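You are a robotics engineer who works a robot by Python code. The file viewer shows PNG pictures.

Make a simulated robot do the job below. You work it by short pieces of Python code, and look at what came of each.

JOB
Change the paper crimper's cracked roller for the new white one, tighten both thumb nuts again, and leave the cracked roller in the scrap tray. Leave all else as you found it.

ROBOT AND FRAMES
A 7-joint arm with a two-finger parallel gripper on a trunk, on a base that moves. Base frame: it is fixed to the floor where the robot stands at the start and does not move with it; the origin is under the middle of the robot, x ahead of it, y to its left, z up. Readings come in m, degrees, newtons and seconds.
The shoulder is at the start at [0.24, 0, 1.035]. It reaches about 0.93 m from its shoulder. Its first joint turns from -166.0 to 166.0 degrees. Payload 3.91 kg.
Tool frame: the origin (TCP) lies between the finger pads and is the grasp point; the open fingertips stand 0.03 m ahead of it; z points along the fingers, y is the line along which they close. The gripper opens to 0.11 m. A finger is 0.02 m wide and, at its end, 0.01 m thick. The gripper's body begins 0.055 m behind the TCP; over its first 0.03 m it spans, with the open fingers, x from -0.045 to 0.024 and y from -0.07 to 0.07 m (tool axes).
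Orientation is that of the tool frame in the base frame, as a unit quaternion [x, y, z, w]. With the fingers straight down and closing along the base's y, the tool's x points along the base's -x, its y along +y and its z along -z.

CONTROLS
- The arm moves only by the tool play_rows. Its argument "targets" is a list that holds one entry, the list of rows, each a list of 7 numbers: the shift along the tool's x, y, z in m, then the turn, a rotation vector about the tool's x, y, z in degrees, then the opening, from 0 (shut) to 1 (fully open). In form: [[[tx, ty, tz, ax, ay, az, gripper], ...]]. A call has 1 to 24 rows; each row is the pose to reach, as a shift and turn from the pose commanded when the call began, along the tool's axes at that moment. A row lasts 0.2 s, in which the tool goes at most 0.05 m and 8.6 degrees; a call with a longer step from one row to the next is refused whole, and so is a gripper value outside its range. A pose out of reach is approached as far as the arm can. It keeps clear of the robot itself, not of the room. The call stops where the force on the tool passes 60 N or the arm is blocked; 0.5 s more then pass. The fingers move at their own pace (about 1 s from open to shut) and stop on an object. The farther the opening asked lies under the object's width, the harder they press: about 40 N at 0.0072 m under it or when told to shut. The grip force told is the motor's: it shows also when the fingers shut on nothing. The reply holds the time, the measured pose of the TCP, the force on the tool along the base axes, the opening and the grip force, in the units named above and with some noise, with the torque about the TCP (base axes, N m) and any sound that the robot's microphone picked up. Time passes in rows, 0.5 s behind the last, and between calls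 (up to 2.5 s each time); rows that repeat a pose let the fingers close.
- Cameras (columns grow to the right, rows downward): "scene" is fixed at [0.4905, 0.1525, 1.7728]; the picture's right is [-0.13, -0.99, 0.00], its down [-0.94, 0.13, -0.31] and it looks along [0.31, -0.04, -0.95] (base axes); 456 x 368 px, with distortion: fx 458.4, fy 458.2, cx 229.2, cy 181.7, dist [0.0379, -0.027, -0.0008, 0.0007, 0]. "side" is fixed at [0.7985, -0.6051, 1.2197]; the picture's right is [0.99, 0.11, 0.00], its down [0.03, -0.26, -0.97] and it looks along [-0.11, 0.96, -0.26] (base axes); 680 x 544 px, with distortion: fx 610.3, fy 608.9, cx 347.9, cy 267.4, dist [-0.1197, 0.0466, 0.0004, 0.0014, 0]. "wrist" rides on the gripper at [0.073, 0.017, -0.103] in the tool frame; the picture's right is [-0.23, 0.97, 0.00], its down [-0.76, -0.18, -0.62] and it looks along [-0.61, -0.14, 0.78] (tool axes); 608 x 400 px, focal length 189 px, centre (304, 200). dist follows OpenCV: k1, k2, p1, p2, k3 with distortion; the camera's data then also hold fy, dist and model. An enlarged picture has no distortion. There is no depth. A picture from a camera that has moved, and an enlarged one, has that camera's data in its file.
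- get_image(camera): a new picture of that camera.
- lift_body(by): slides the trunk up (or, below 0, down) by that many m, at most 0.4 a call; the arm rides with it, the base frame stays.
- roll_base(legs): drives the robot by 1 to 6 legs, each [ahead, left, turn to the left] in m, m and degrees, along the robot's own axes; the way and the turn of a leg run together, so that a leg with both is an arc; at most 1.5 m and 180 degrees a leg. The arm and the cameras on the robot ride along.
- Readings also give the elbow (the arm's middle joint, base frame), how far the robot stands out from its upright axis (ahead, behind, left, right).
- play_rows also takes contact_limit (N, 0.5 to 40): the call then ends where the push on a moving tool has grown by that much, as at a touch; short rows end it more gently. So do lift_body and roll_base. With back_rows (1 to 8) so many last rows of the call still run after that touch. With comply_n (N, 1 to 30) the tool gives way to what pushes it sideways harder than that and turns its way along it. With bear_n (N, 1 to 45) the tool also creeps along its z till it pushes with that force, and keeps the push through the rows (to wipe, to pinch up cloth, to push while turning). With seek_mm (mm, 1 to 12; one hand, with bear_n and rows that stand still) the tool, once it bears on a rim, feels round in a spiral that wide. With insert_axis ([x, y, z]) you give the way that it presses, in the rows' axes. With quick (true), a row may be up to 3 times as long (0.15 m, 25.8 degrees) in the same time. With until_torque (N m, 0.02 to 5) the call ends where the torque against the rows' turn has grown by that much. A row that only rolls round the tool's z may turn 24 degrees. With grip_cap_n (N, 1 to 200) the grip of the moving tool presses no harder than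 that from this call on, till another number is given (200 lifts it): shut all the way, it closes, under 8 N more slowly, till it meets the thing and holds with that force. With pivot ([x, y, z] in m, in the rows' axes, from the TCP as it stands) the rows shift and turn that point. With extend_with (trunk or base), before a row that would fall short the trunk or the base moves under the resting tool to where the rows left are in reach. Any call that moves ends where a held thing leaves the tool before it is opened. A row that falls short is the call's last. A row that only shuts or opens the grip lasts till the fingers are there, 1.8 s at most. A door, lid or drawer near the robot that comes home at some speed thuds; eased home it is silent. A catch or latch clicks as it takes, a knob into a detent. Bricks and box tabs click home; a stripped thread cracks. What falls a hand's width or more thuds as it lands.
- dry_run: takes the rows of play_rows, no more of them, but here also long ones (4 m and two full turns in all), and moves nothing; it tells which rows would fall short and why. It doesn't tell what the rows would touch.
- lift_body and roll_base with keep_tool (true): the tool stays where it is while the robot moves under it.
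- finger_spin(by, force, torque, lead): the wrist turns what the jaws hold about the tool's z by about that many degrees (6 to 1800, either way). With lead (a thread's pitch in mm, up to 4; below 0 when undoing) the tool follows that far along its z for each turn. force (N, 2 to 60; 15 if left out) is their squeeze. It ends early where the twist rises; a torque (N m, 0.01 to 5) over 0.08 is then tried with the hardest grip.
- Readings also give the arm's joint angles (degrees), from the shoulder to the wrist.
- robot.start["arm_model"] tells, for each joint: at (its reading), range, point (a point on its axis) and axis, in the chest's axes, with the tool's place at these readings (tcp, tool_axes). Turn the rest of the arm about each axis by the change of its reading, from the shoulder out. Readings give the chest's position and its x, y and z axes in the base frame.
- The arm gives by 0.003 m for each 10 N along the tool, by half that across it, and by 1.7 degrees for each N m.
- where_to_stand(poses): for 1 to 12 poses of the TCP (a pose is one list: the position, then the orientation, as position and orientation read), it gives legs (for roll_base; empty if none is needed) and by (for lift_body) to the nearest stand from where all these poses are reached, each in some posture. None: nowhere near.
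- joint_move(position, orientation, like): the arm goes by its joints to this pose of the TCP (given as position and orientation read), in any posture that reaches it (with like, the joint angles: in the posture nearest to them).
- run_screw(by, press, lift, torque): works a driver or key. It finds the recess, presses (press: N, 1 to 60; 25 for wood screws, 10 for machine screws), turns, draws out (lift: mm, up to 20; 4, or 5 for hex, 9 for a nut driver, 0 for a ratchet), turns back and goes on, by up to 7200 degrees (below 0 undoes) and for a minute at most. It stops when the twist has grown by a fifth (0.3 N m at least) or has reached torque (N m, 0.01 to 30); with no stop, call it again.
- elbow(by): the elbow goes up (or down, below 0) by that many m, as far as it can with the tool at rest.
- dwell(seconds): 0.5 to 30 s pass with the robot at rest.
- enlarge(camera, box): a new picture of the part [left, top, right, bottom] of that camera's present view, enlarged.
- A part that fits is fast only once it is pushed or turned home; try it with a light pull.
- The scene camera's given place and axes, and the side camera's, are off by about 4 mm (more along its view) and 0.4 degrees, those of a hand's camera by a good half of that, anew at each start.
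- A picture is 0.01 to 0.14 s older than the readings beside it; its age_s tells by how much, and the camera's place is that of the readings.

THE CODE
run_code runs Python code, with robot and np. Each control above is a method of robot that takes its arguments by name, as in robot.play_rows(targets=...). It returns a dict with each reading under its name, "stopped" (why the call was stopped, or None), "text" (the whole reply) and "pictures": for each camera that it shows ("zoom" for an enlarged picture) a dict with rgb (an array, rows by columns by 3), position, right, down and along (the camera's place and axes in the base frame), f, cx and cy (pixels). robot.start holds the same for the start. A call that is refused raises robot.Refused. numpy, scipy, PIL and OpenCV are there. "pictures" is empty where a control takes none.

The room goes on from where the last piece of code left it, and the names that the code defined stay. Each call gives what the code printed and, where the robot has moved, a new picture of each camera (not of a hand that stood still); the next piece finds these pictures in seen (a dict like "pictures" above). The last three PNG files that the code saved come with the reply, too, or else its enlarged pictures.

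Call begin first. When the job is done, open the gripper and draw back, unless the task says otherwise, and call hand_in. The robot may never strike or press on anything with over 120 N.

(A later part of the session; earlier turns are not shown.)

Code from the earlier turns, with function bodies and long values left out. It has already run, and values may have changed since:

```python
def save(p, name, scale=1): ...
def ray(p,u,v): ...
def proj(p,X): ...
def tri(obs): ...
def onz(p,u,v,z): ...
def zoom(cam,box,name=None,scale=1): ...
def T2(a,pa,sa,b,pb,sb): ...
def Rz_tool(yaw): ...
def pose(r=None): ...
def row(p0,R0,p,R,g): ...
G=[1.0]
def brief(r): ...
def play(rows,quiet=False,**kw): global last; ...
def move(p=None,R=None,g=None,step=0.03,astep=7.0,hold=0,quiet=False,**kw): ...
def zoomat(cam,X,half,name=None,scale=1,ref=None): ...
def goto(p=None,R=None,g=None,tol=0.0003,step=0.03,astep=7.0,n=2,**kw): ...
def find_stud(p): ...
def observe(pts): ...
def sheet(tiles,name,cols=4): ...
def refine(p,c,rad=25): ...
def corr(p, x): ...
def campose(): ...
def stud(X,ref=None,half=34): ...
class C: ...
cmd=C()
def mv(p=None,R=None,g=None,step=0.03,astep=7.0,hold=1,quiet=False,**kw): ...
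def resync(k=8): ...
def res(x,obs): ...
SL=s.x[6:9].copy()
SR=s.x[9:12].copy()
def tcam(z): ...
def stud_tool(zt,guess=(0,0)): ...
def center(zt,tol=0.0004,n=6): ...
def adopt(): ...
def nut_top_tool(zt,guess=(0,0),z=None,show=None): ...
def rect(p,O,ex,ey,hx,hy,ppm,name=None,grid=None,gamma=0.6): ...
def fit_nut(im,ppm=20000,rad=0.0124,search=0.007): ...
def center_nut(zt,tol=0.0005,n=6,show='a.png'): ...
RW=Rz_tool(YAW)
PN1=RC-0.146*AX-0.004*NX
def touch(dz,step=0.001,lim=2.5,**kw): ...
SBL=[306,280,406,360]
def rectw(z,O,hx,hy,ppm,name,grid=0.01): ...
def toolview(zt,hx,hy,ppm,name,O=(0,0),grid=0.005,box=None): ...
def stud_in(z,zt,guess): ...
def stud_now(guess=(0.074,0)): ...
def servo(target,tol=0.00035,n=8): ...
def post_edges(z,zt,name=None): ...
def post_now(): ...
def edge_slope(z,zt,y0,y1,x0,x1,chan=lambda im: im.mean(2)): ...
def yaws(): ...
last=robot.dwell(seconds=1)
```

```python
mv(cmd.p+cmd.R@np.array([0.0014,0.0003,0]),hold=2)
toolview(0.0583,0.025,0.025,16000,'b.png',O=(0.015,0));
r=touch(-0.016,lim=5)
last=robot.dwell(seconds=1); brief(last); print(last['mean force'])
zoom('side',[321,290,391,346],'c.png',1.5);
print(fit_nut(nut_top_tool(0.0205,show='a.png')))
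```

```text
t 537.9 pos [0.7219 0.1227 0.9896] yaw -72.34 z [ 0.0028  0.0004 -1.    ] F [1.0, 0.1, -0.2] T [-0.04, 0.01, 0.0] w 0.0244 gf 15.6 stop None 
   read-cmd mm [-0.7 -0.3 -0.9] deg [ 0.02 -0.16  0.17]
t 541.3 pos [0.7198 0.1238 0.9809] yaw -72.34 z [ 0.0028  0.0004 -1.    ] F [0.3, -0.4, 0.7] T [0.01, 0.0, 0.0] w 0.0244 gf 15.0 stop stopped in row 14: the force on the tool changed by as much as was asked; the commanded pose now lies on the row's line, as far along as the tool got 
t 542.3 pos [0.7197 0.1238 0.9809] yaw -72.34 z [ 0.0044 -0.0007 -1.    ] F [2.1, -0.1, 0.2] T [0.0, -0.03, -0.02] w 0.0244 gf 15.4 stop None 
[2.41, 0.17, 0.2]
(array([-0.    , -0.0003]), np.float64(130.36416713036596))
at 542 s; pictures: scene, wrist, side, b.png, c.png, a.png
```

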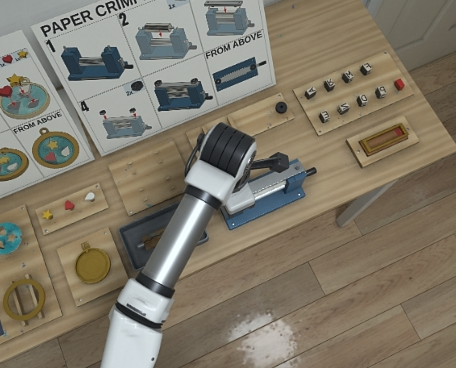

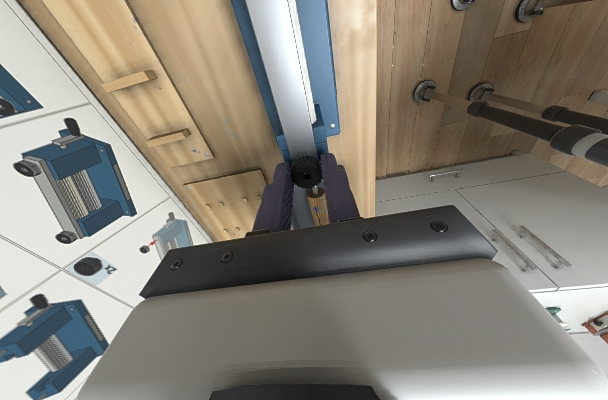

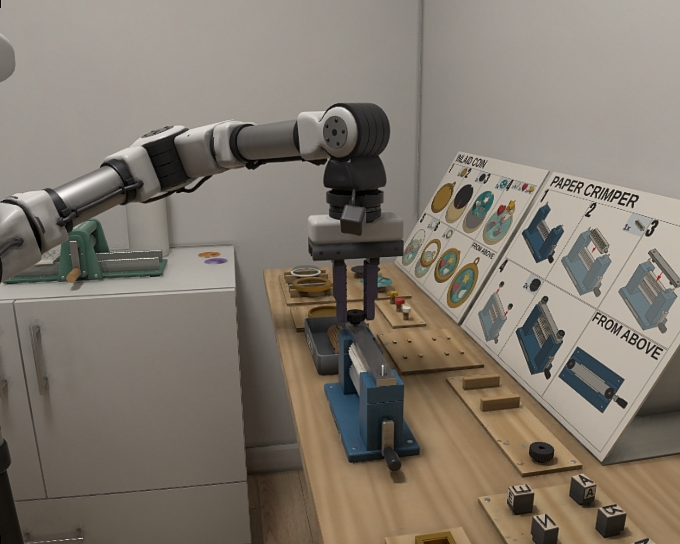

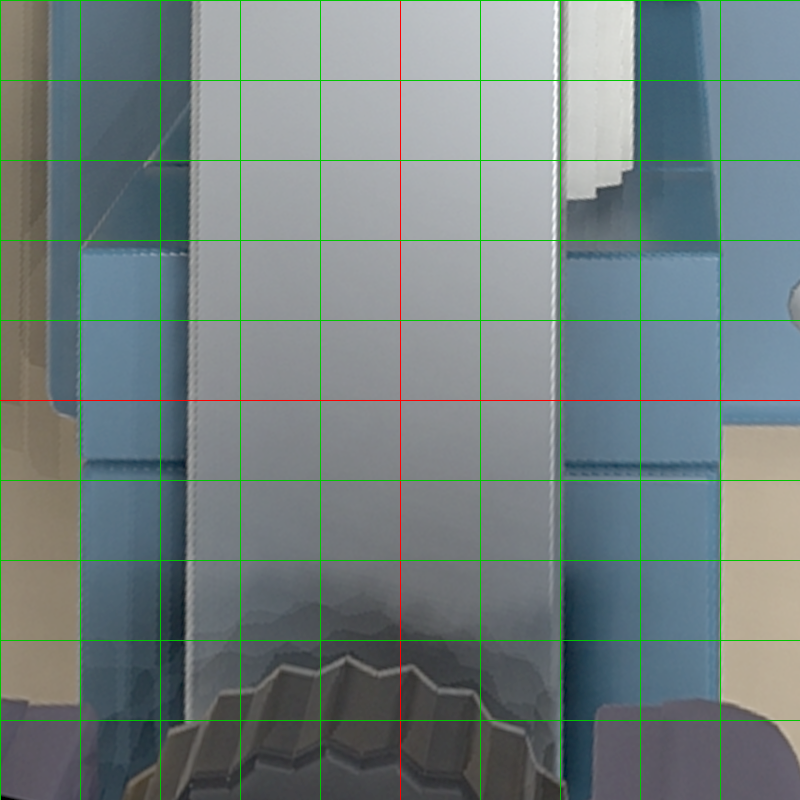

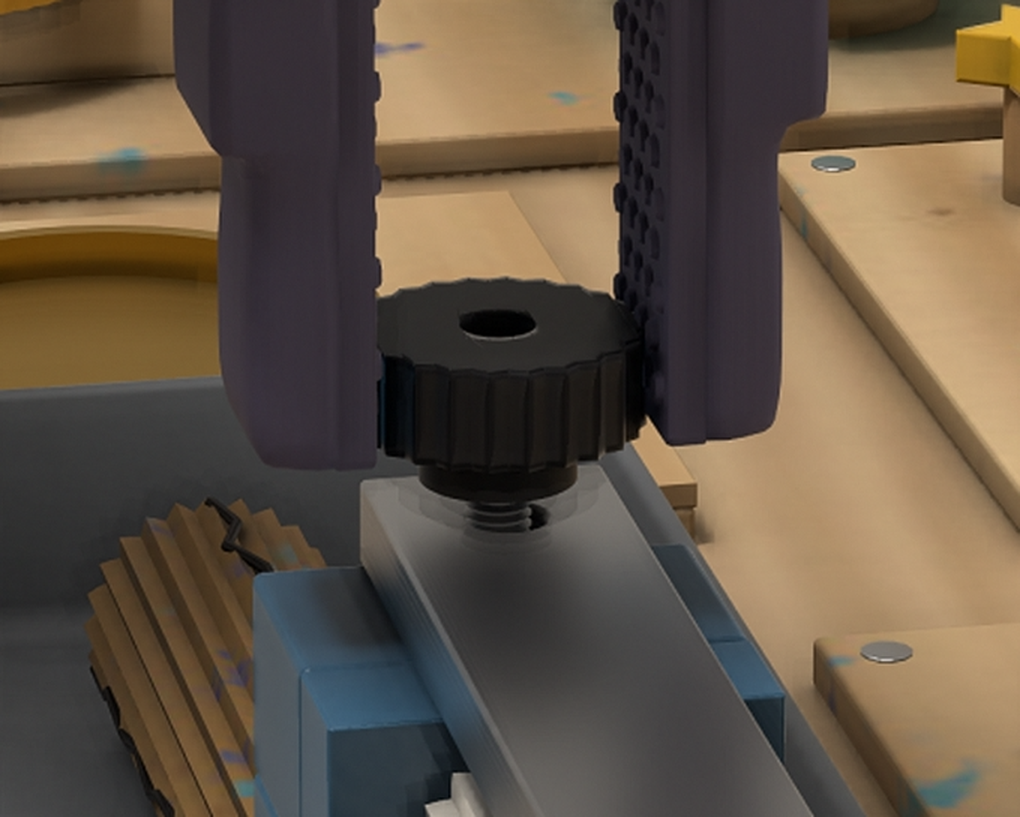

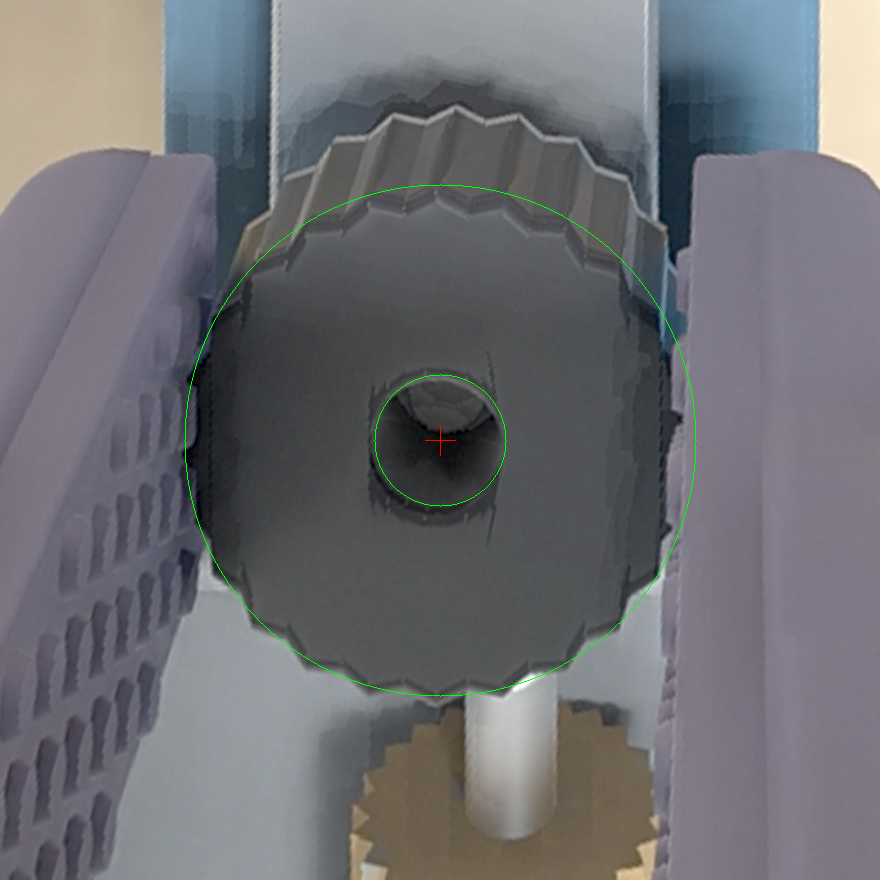

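```python
last=robot.finger_spin(by=1080,force=15,lead=1.0); print(last['text'])
zoom('side',SBL,'b.png',1.5)
print(fit_nut(nut_top_tool(0.0205,show='a.png')))
```

```text
clock: 603.4
position: [0.7219, 0.1254, 0.9774]
orientation: [0.03, 1.0, -0.001, 0.005]
force: [0.4, -0.4, -0.4]
mean force: [0.09, 0.09, 0.21]
wrist_torque: [0.01, -0.01, -0.02]
gripper_width: 0.0382
grasp_force: 0.1
joint angles: [-65.1, 97.6, 74.8, 100.1, 79.8, 103.0, 146.2]
elbow: [0.4192, 0.3106, 1.089]
trunk travel left (down, up): [-0.551, 0.132]
robot x, y, heading: [-0.0019, -0.0046, 0.2]
stands out: [0.771, 0.34, 0.374, 0.34]
chest position: [0.1397, -0.0004, 1.0364]
chest axes: [[1.0, 0.0, 0.0], [0.0, 1.0, 0.0], [0.0, 0.0, 1.0]]
fingers rolled: 1010.0
strokes: 7
(array([ 0.0008, -0.0003]), np.float64(131.71405085567386))
at 603 s; pictures: scene, wrist, side, b.png, a.png
```

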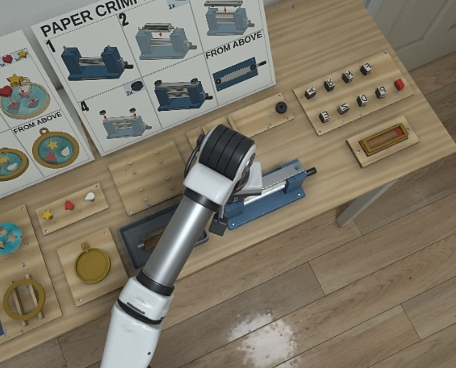

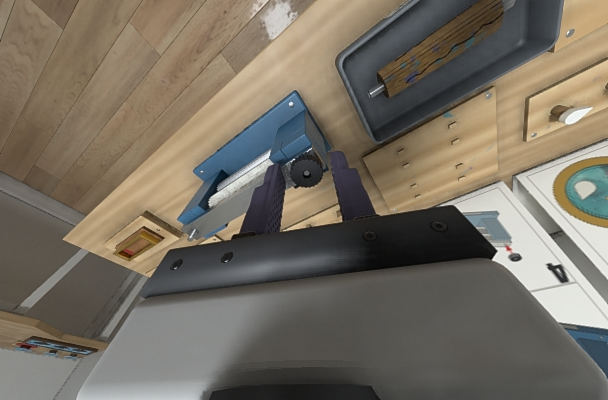

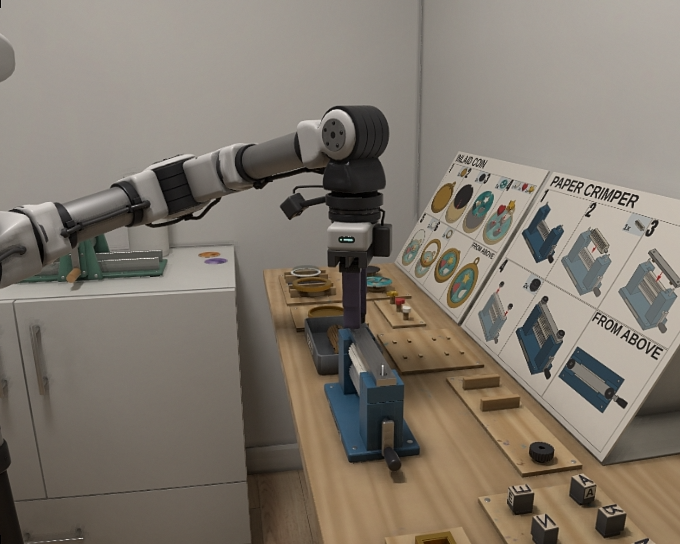

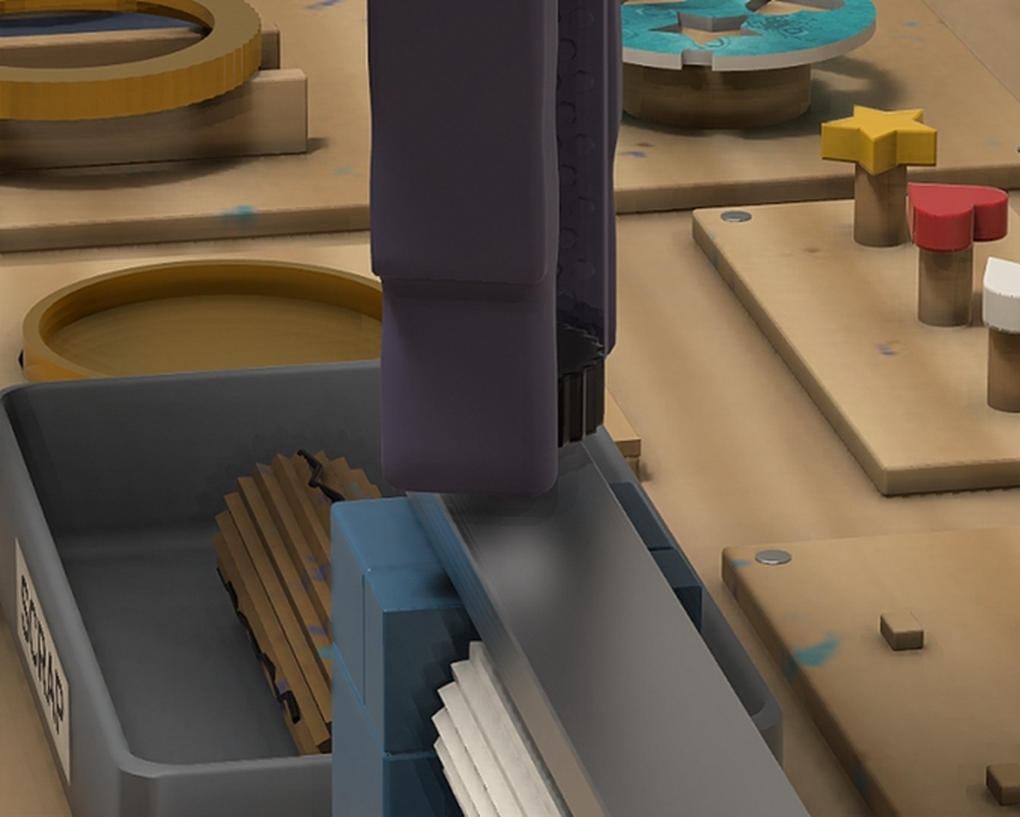

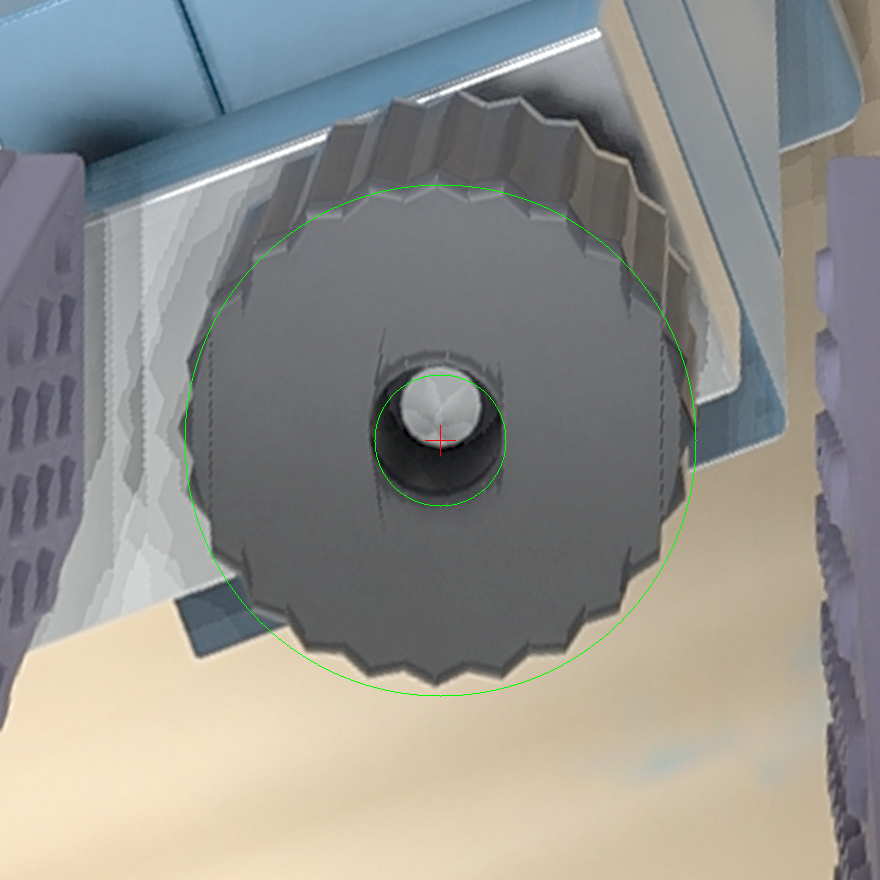

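```python
last=robot.finger_spin(by=720,force=15,lead=1.0); print(last['text'])
zoom('side',SBL,'b.png',1.5)
print(fit_nut(nut_top_tool(0.0205,show='a.png')))
```

```text
clock: 666.6
position: [0.7208, 0.123, 0.975]
orientation: [0.955, -0.296, -0.002, 0.001]
force: [0.7, -0.2, 0.2]
mean force: [0.24, -0.02, -0.13]
wrist_torque: [0.02, -0.05, 0.01]
gripper_width: 0.0379
grasp_force: 0.0
joint angles: [-66.7, 108.4, 84.1, 99.6, 70.6, 92.7, 0.1]
elbow: [0.4088, 0.2996, 1.1552]
trunk travel left (down, up): [-0.551, 0.132]
robot x, y, heading: [-0.0019, -0.0046, 0.2]
stands out: [0.797, 0.34, 0.373, 0.34]
chest position: [0.1397, -0.0004, 1.0364]
chest axes: [[1.0, 0.0, 0.0], [0.0, 1.0, 0.0], [0.0, 0.0, 1.0]]
fingers rolled: 511.0
strokes: 7
stopped: it turns too hard, or the strokes slip, at about 0.33 N m
(array([ 0.0005, -0.0003]), np.float64(133.72746717724948))
at 667 s; pictures: scene, wrist, side, b.png, a.png
```

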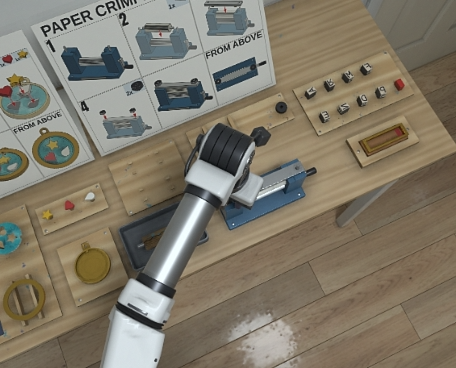

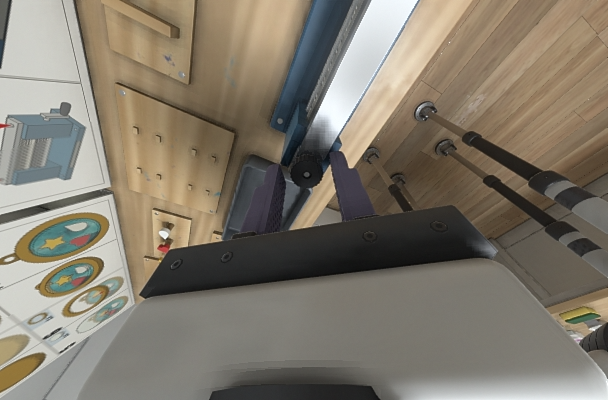

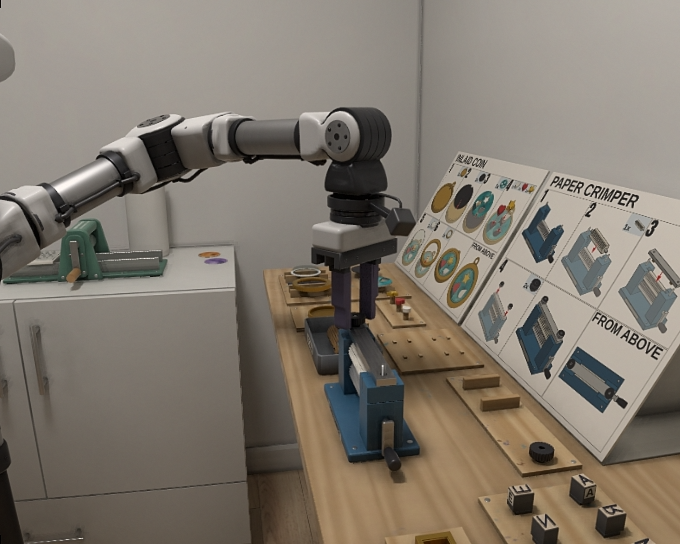

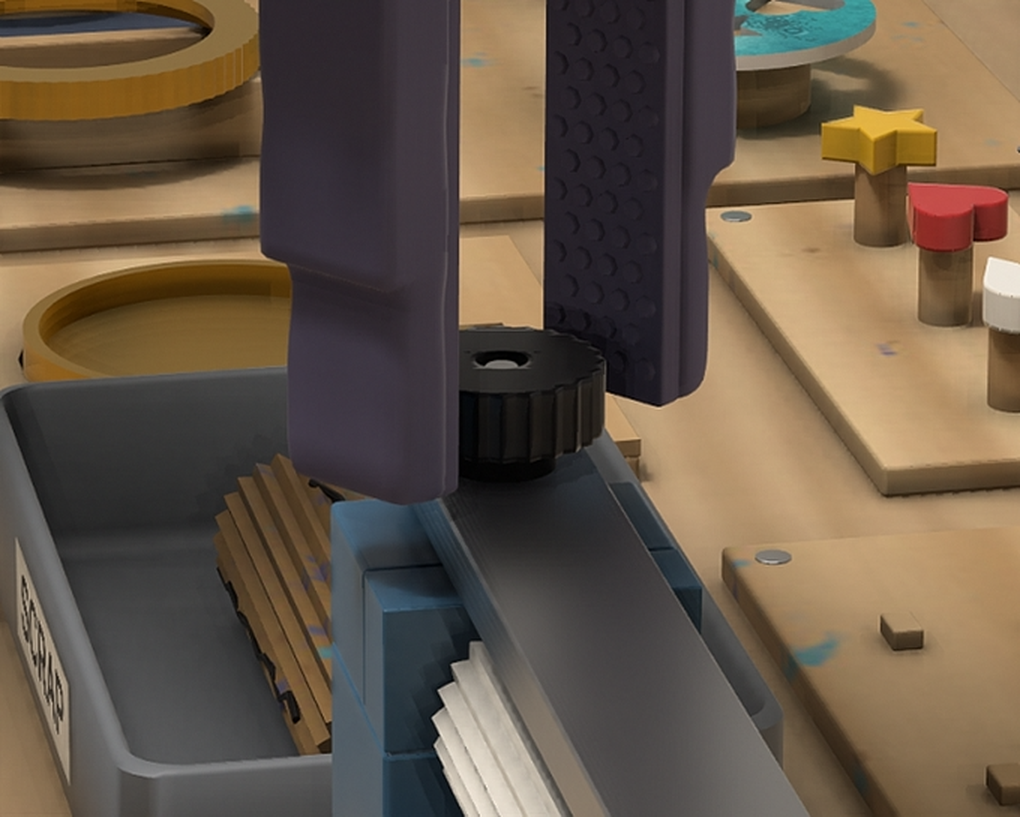

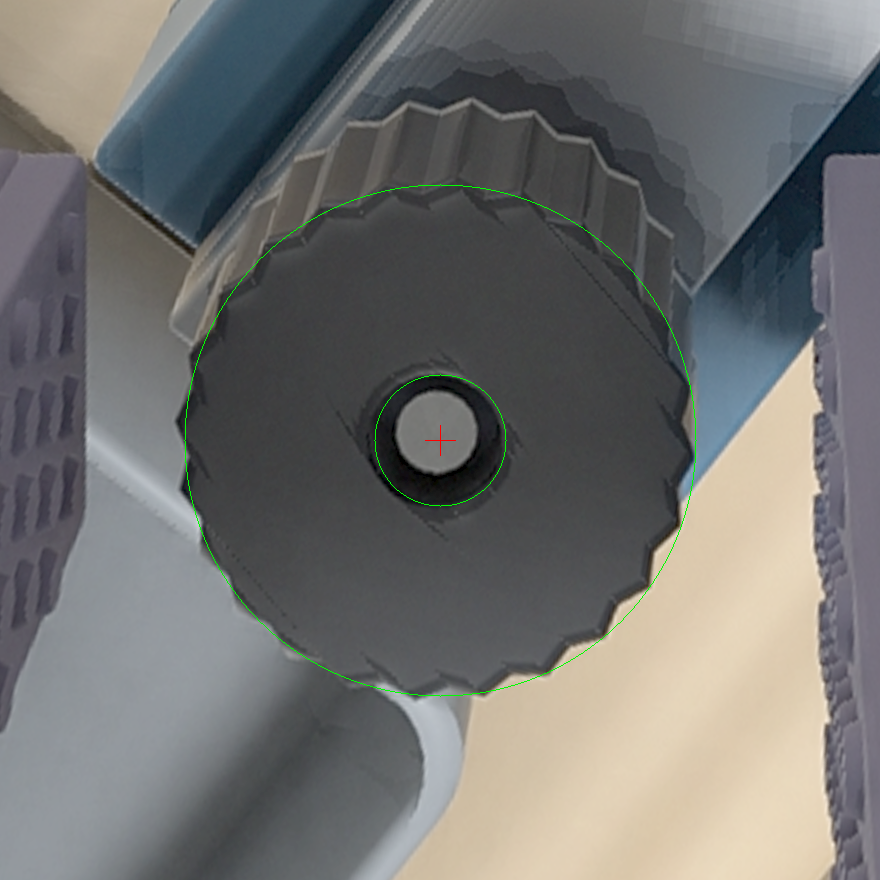

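```python
cmd.p=np.array([SL[0],SL[1],0.9755]); cmd.R=pose()[1]; cmd.errs=[]; G[0]=0.345
mv(cmd.p+[0,0,0.04],step=0.008)
mv(R=RW)
mv([PN1[0],PN1[1],1.015],RW,step=0.018,g=0.33)
mv([PN1[0],PN1[1],0.92],RW,step=0.01)
resync(4)
mv([PN1[0],PN1[1],0.905],RW,step=0.005)
center_nut(0.905-0.8655,tol=0.001,n=3)
r=mv([cmd.p[0],cmd.p[1],0.885],RW,step=0.003,hold=2,contact_limit=4)
center_nut(0.0195)
zoom('side',[490,400,610,496],'b.png',1.5);
```

```text
t 668.0 pos [0.7215 0.124  1.0148] yaw -34.44 z [-0.0044 -0.0007 -1.    ] F [-0.6, -0.2, 0.6] T [0.03, -0.01, -0.02] w 0.0379 gf 0.0 stop None 
   read-cmd mm [ 0.2 -0.7 -0.7] deg [0. 0. 0.]
t 669.6 pos [0.7214 0.1242 1.0151] yaw -72.34 z [-0.0004  0.0028 -1.    ] F [-0.2, -0.5, 0.3] T [0.0, 0.0, 0.02] w 0.0379 gf 0.0 stop None 
   read-cmd mm [ 0.1 -0.5 -0.4] deg [0.16 0.02 0.17]
t 673.3 pos [ 0.9363 -0.0232  1.0137] yaw -72.43 z [-0.0012 -0.0016 -1.    ] F [0.3, -0.4, -0.5] T [0.02, 0.01, 0.01] w 0.0359 gf 0.2 stop None 
   read-cmd mm [ 0.2  1.3 -1.3] deg [-0.09  0.07  0.08]
t 675.8 pos [ 0.9377 -0.0245  0.9197] yaw -72.43 z [-0.0012 -0.0016 -1.    ] F [-0.4, 0.4, -0.7] T [-0.03, 0.01, 0.03] w 0.0359 gf 0.1 stop None 
   read-cmd mm [ 1.6 -0.  -0.3] deg [-0.09  0.07  0.08]
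resync [ 0.53  0.02 -0.68] [-0.01  0.04  0.08]
t 676.9 pos [ 0.9366 -0.0222  0.9039] yaw -72.43 z [-0.0012 -0.0016 -1.    ] F [-0.3, -0.6, 0.8] T [0.03, 0.0, -0.01] w 0.0359 gf 0.1 stop None 
   read-cmd mm [ 0.5  2.3 -1.1] deg [-0.09  0.07  0.08]
  off [0.7 0.2] 188
t 678.8 pos [ 0.9366 -0.024   0.885 ] yaw -72.43 z [-0.0012 -0.0016 -1.    ] F [0.3, -0.9, 0.4] T [0.0, 0.02, 0.0] w 0.0359 gf 0.0 stop None 
   read-cmd mm [0.5 0.5 0. ] deg [-0.09  0.07  0.08]
  off [-0.6 -0.8] 171
  off [ 0.35 -0.3 ] 179
at 680 s; pictures: scene, wrist, side, a.png, b.png
```

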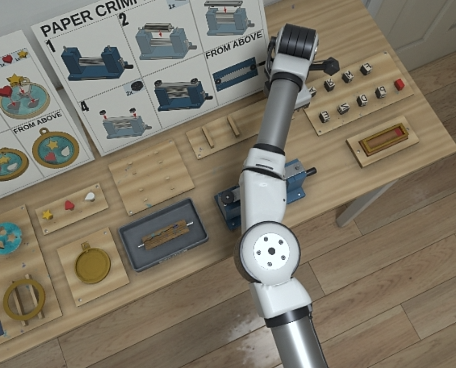

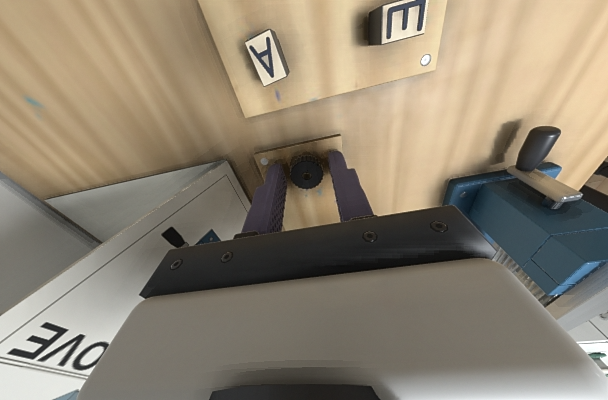

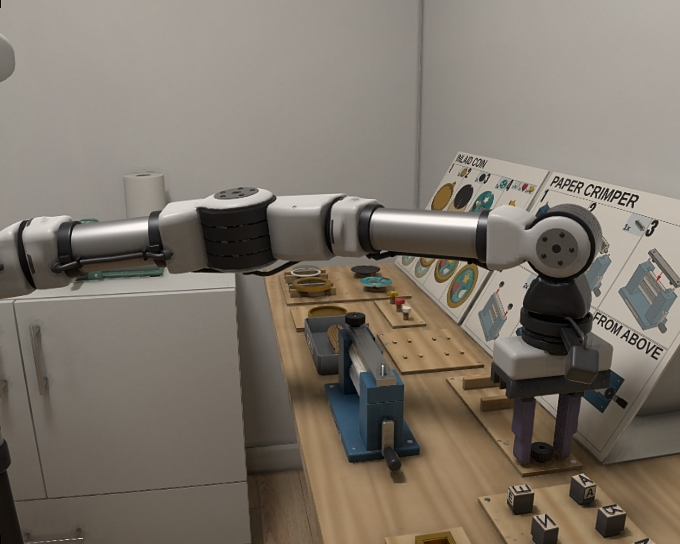

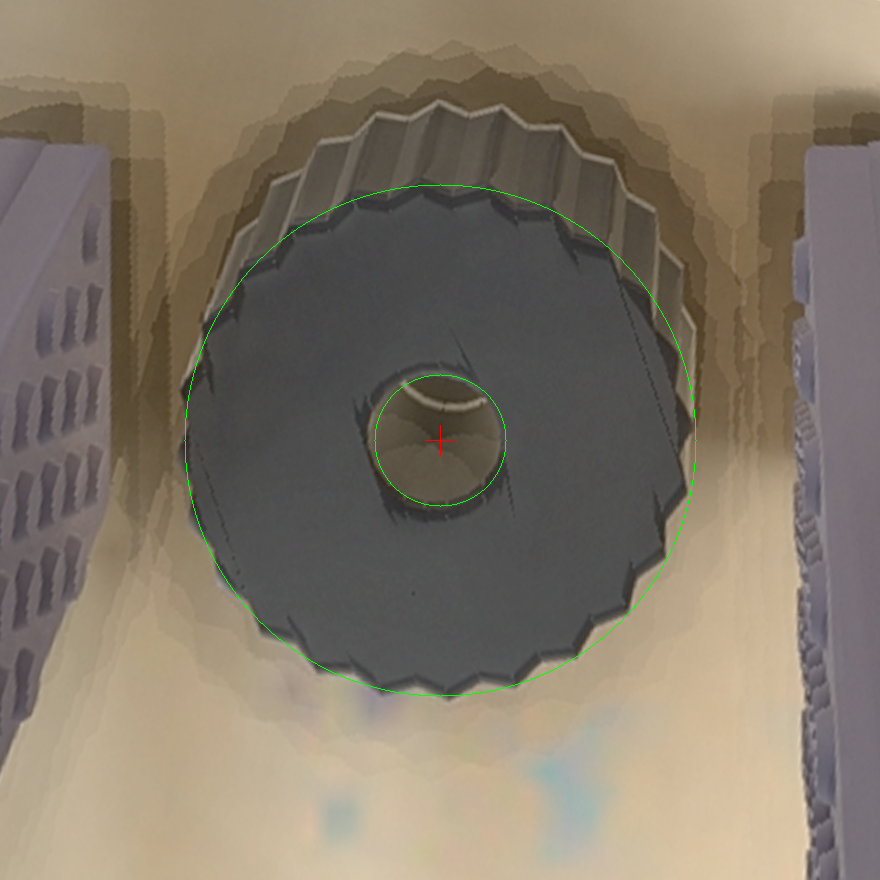

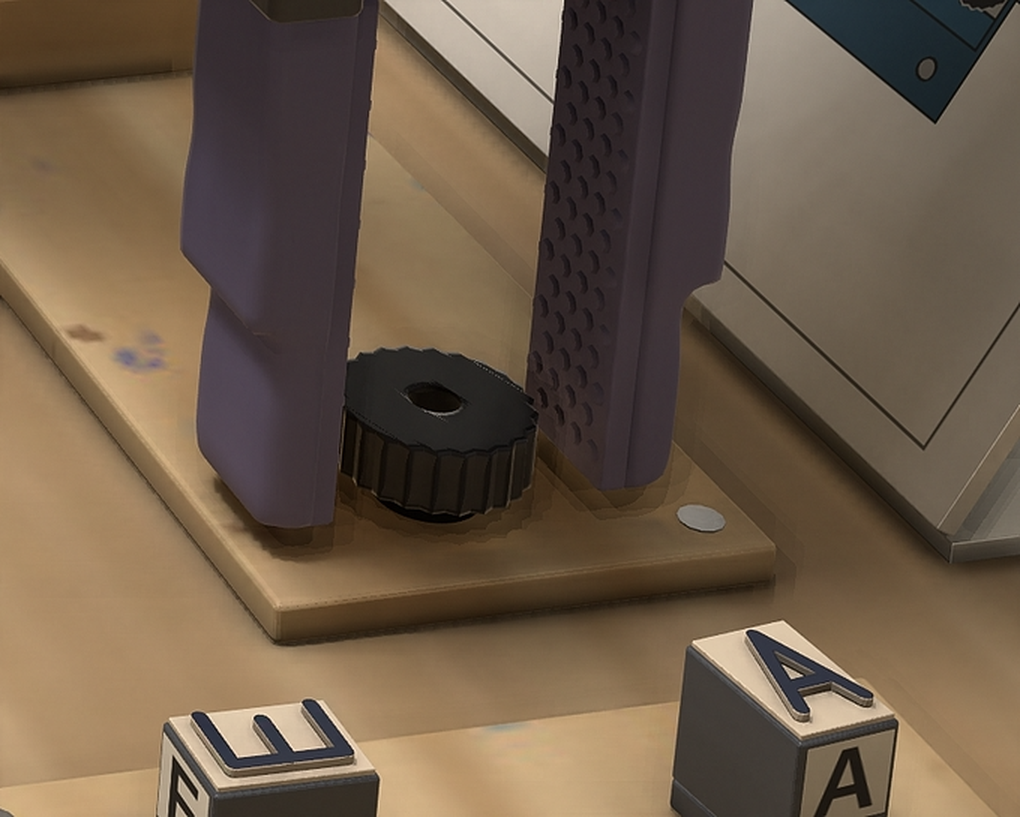

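```python
mv(g=0.0,hold=7,grip_cap_n=18)
last=robot.dwell(seconds=0.5); brief(last)
mv(cmd.p+[0,0,0.025],step=0.005)
mv([cmd.p[0],cmd.p[1],1.015],step=0.01)
mv([SR[0],SR[1],1.015],RW,step=0.018)
mv([SR[0],SR[1],1.005],RW,step=0.005)
resync(4)
mv([SR[0],SR[1],0.992],RW,step=0.004,hold=2,contact_limit=4)
NUT,sc_=fit_nut(nut_top_tool(0.020,show='a.png')); print('nut in hand',NUT*1000,sc_)
toolview(cmd.p[2]-0.933,0.025,0.025,16000,'b.png',O=(0.005,0));
SBR=[348,330,418,386]
zoom('side',SBR,'c.png',1.5);
```

```text
t 682.1 pos [ 0.9364 -0.0235  0.8862] yaw -72.43 z [-0.0012 -0.0016 -1.    ] F [0.4, 0.3, 0.3] T [0.01, 0.0, 0.01] w 0.0252 gf 14.7 stop None 
   read-cmd mm [-0.   0.5  1.2] deg [-0.09  0.07  0.08]
t 682.6 pos [ 0.9364 -0.0235  0.8862] yaw -72.43 z [-0.0012 -0.0016 -1.    ] F [0.3, -0.5, 0.8] T [0.01, 0.04, 0.0] w 0.0252 gf 15.3 stop None 
t 684.0 pos [ 0.9353 -0.023   0.9123] yaw -72.43 z [-0.0012 -0.0016 -1.    ] F [-0.3, 0.0, 0.5] T [0.03, -0.01, 0.02] w 0.0252 gf 15.3 stop None 
   read-cmd mm [-1.1  1.   2.3] deg [-0.09  0.07  0.08]
t 686.8 pos [ 0.9351 -0.0245  1.015 ] yaw -72.50 z [-0.0012 -0.0016 -1.    ] F [0.7, -0.1, -0.5] T [0.01, 0.02, 0.01] w 0.0252 gf 15.3 stop None 
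   read-cmd mm [-1.3 -0.5  0. ] deg [-0.09  0.07  0.01]
t 689.4 pos [ 0.7641 -0.0157  1.0152] yaw -72.43 z [-0.0012 -0.0016 -1.    ] F [-0.4, 0.1, -0.7] T [0.02, 0.02, -0.01] w 0.0252 gf 15.0 stop None 
   read-cmd mm [-1.8  1.3  0.2] deg [-0.09  0.07  0.08]
t 690.1 pos [ 0.7654 -0.0161  1.006 ] yaw -72.43 z [-0.0012 -0.0016 -1.    ] F [0.1, -0.1, -0.6] T [0.0, -0.01, 0.0] w 0.0252 gf 15.7 stop None 
   read-cmd mm [-0.5  0.9  1. ] deg [-0.09  0.07  0.08]
resync [-1.2   0.63  0.88] [-0.09  0.07  0.06]
t 691.5 pos [ 0.7677 -0.0164  0.9908] yaw -72.43 z [-0.0012 -0.0016 -1.    ] F [0.1, -0.4, 0.1] T [0.03, 0.01, 0.0] w 0.0252 gf 15.2 stop None 
   read-cmd mm [ 1.8  0.6 -1.2] deg [-0.09  0.07  0.08]
nut in hand [-0.1 -0.2] 152.32942572180184
at 692 s; pictures: scene, wrist, side, a.png, b.png, c.png
```

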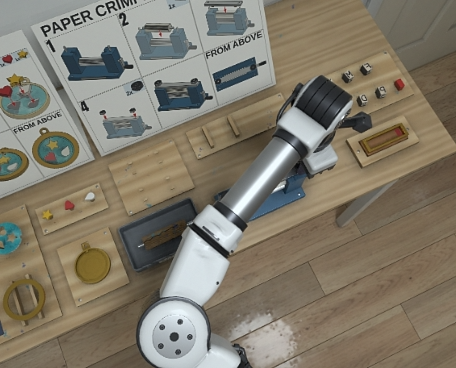

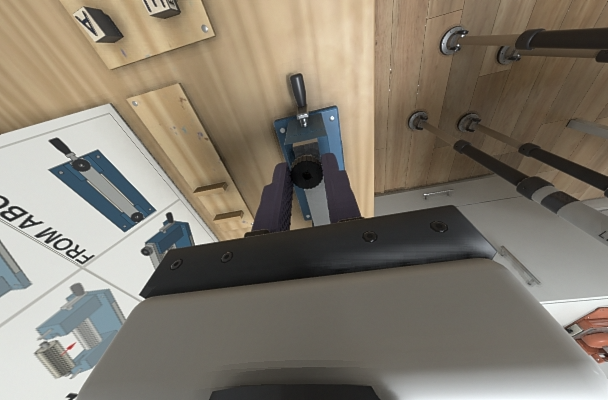

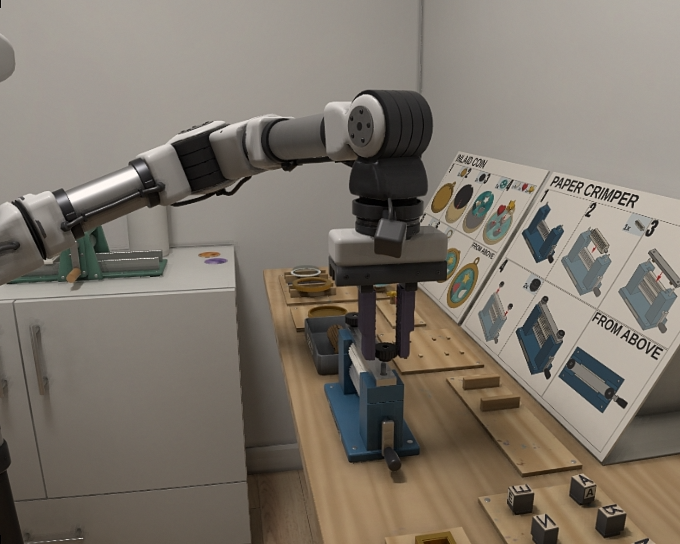

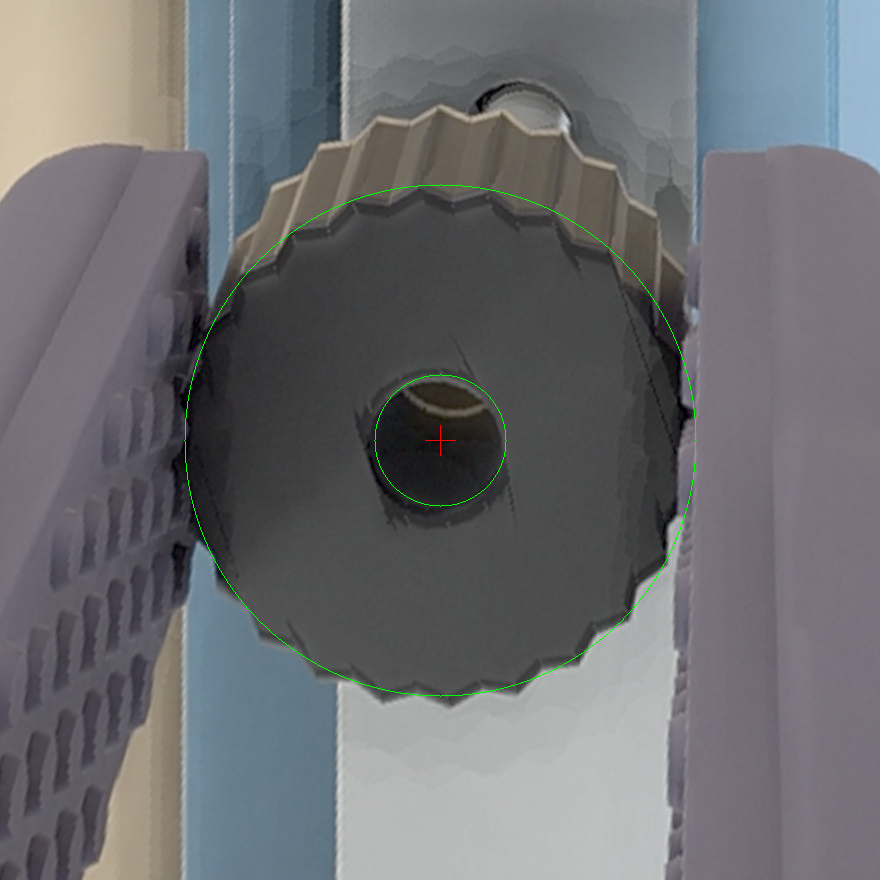

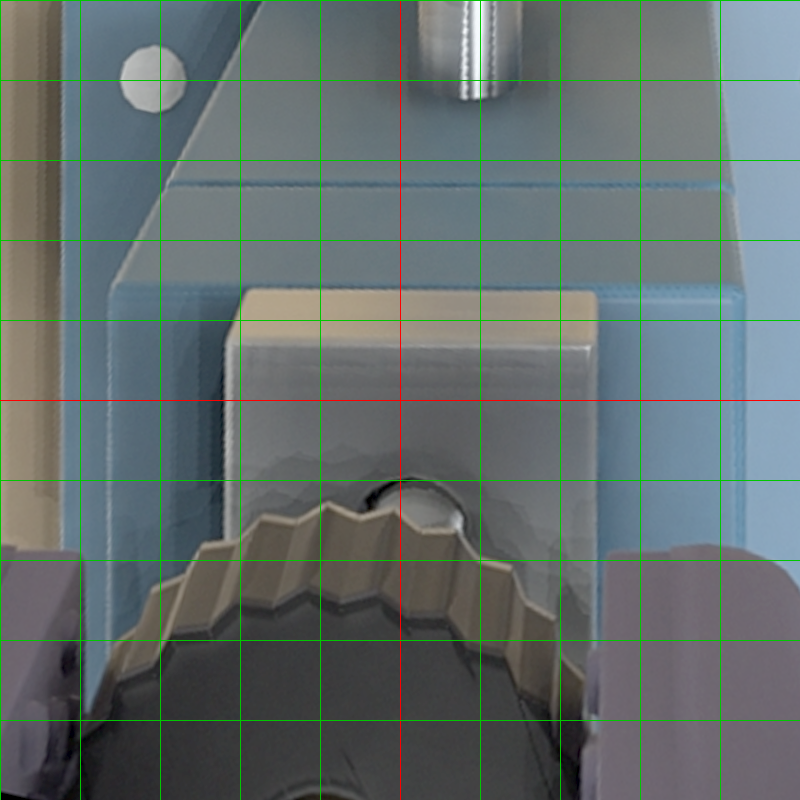

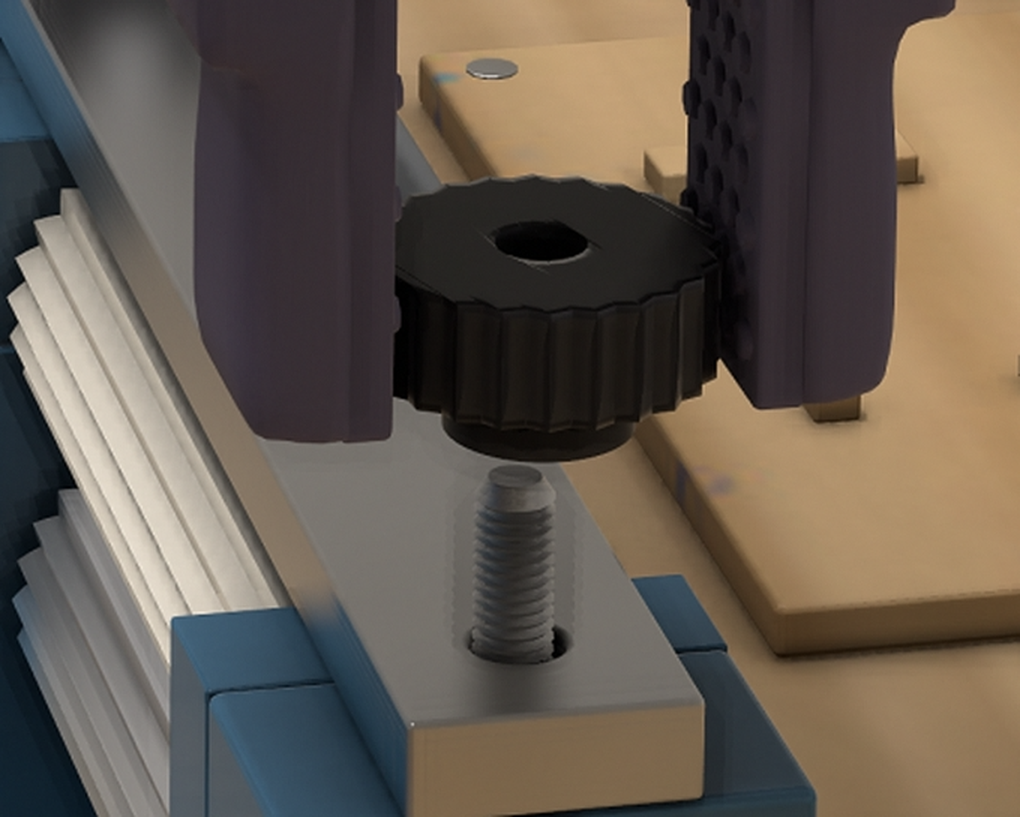

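```python
mv(cmd.p+cmd.R@np.array([0.0002,0.0016,0]),hold=2)
toolview(cmd.p[2]-0.933,0.025,0.025,16000,'b.png',O=(0.005,0));
r=touch(-0.017,lim=5)
last=robot.dwell(seconds=1); brief(last); print(last['mean force'])
zoom('side',SBR,'c.png',1.5);
print(fit_nut(nut_top_tool(0.020,show='a.png')))
```

```text
t 692.2 pos [ 0.7658 -0.0169  0.9916] yaw -72.43 z [-0.0012 -0.0016 -1.    ] F [-0.4, 0.8, -1.1] T [0.0, -0.01, 0.02] w 0.0252 gf 14.9 stop None 
   read-cmd mm [ 1.3  0.7 -0.4] deg [-0.09  0.07  0.08]
t 696.0 pos [ 0.7661 -0.017   0.9785] yaw -72.43 z [-0.0012 -0.0016 -1.    ] F [0.3, 0.0, 0.4] T [-0.01, -0.04, -0.03] w 0.0252 gf 15.4 stop stopped in row 16: the force on the tool changed by as much as was asked; the commanded pose now lies on the row's line, as far along as the tool got 
t 697.0 pos [ 0.7661 -0.0171  0.9785] yaw -72.50 z [-0.0016  0.0012 -1.    ] F [-3.4, 0.6, 0.0] T [0.03, 0.01, -0.03] w 0.0252 gf 15.1 stop None 
[-2.26, 0.35, 0.03]
(array([ 0.0001, -0.0001]), np.float64(149.89208864122628))
at 697 s; pictures: scene, wrist, side, b.png, c.png, a.png
```

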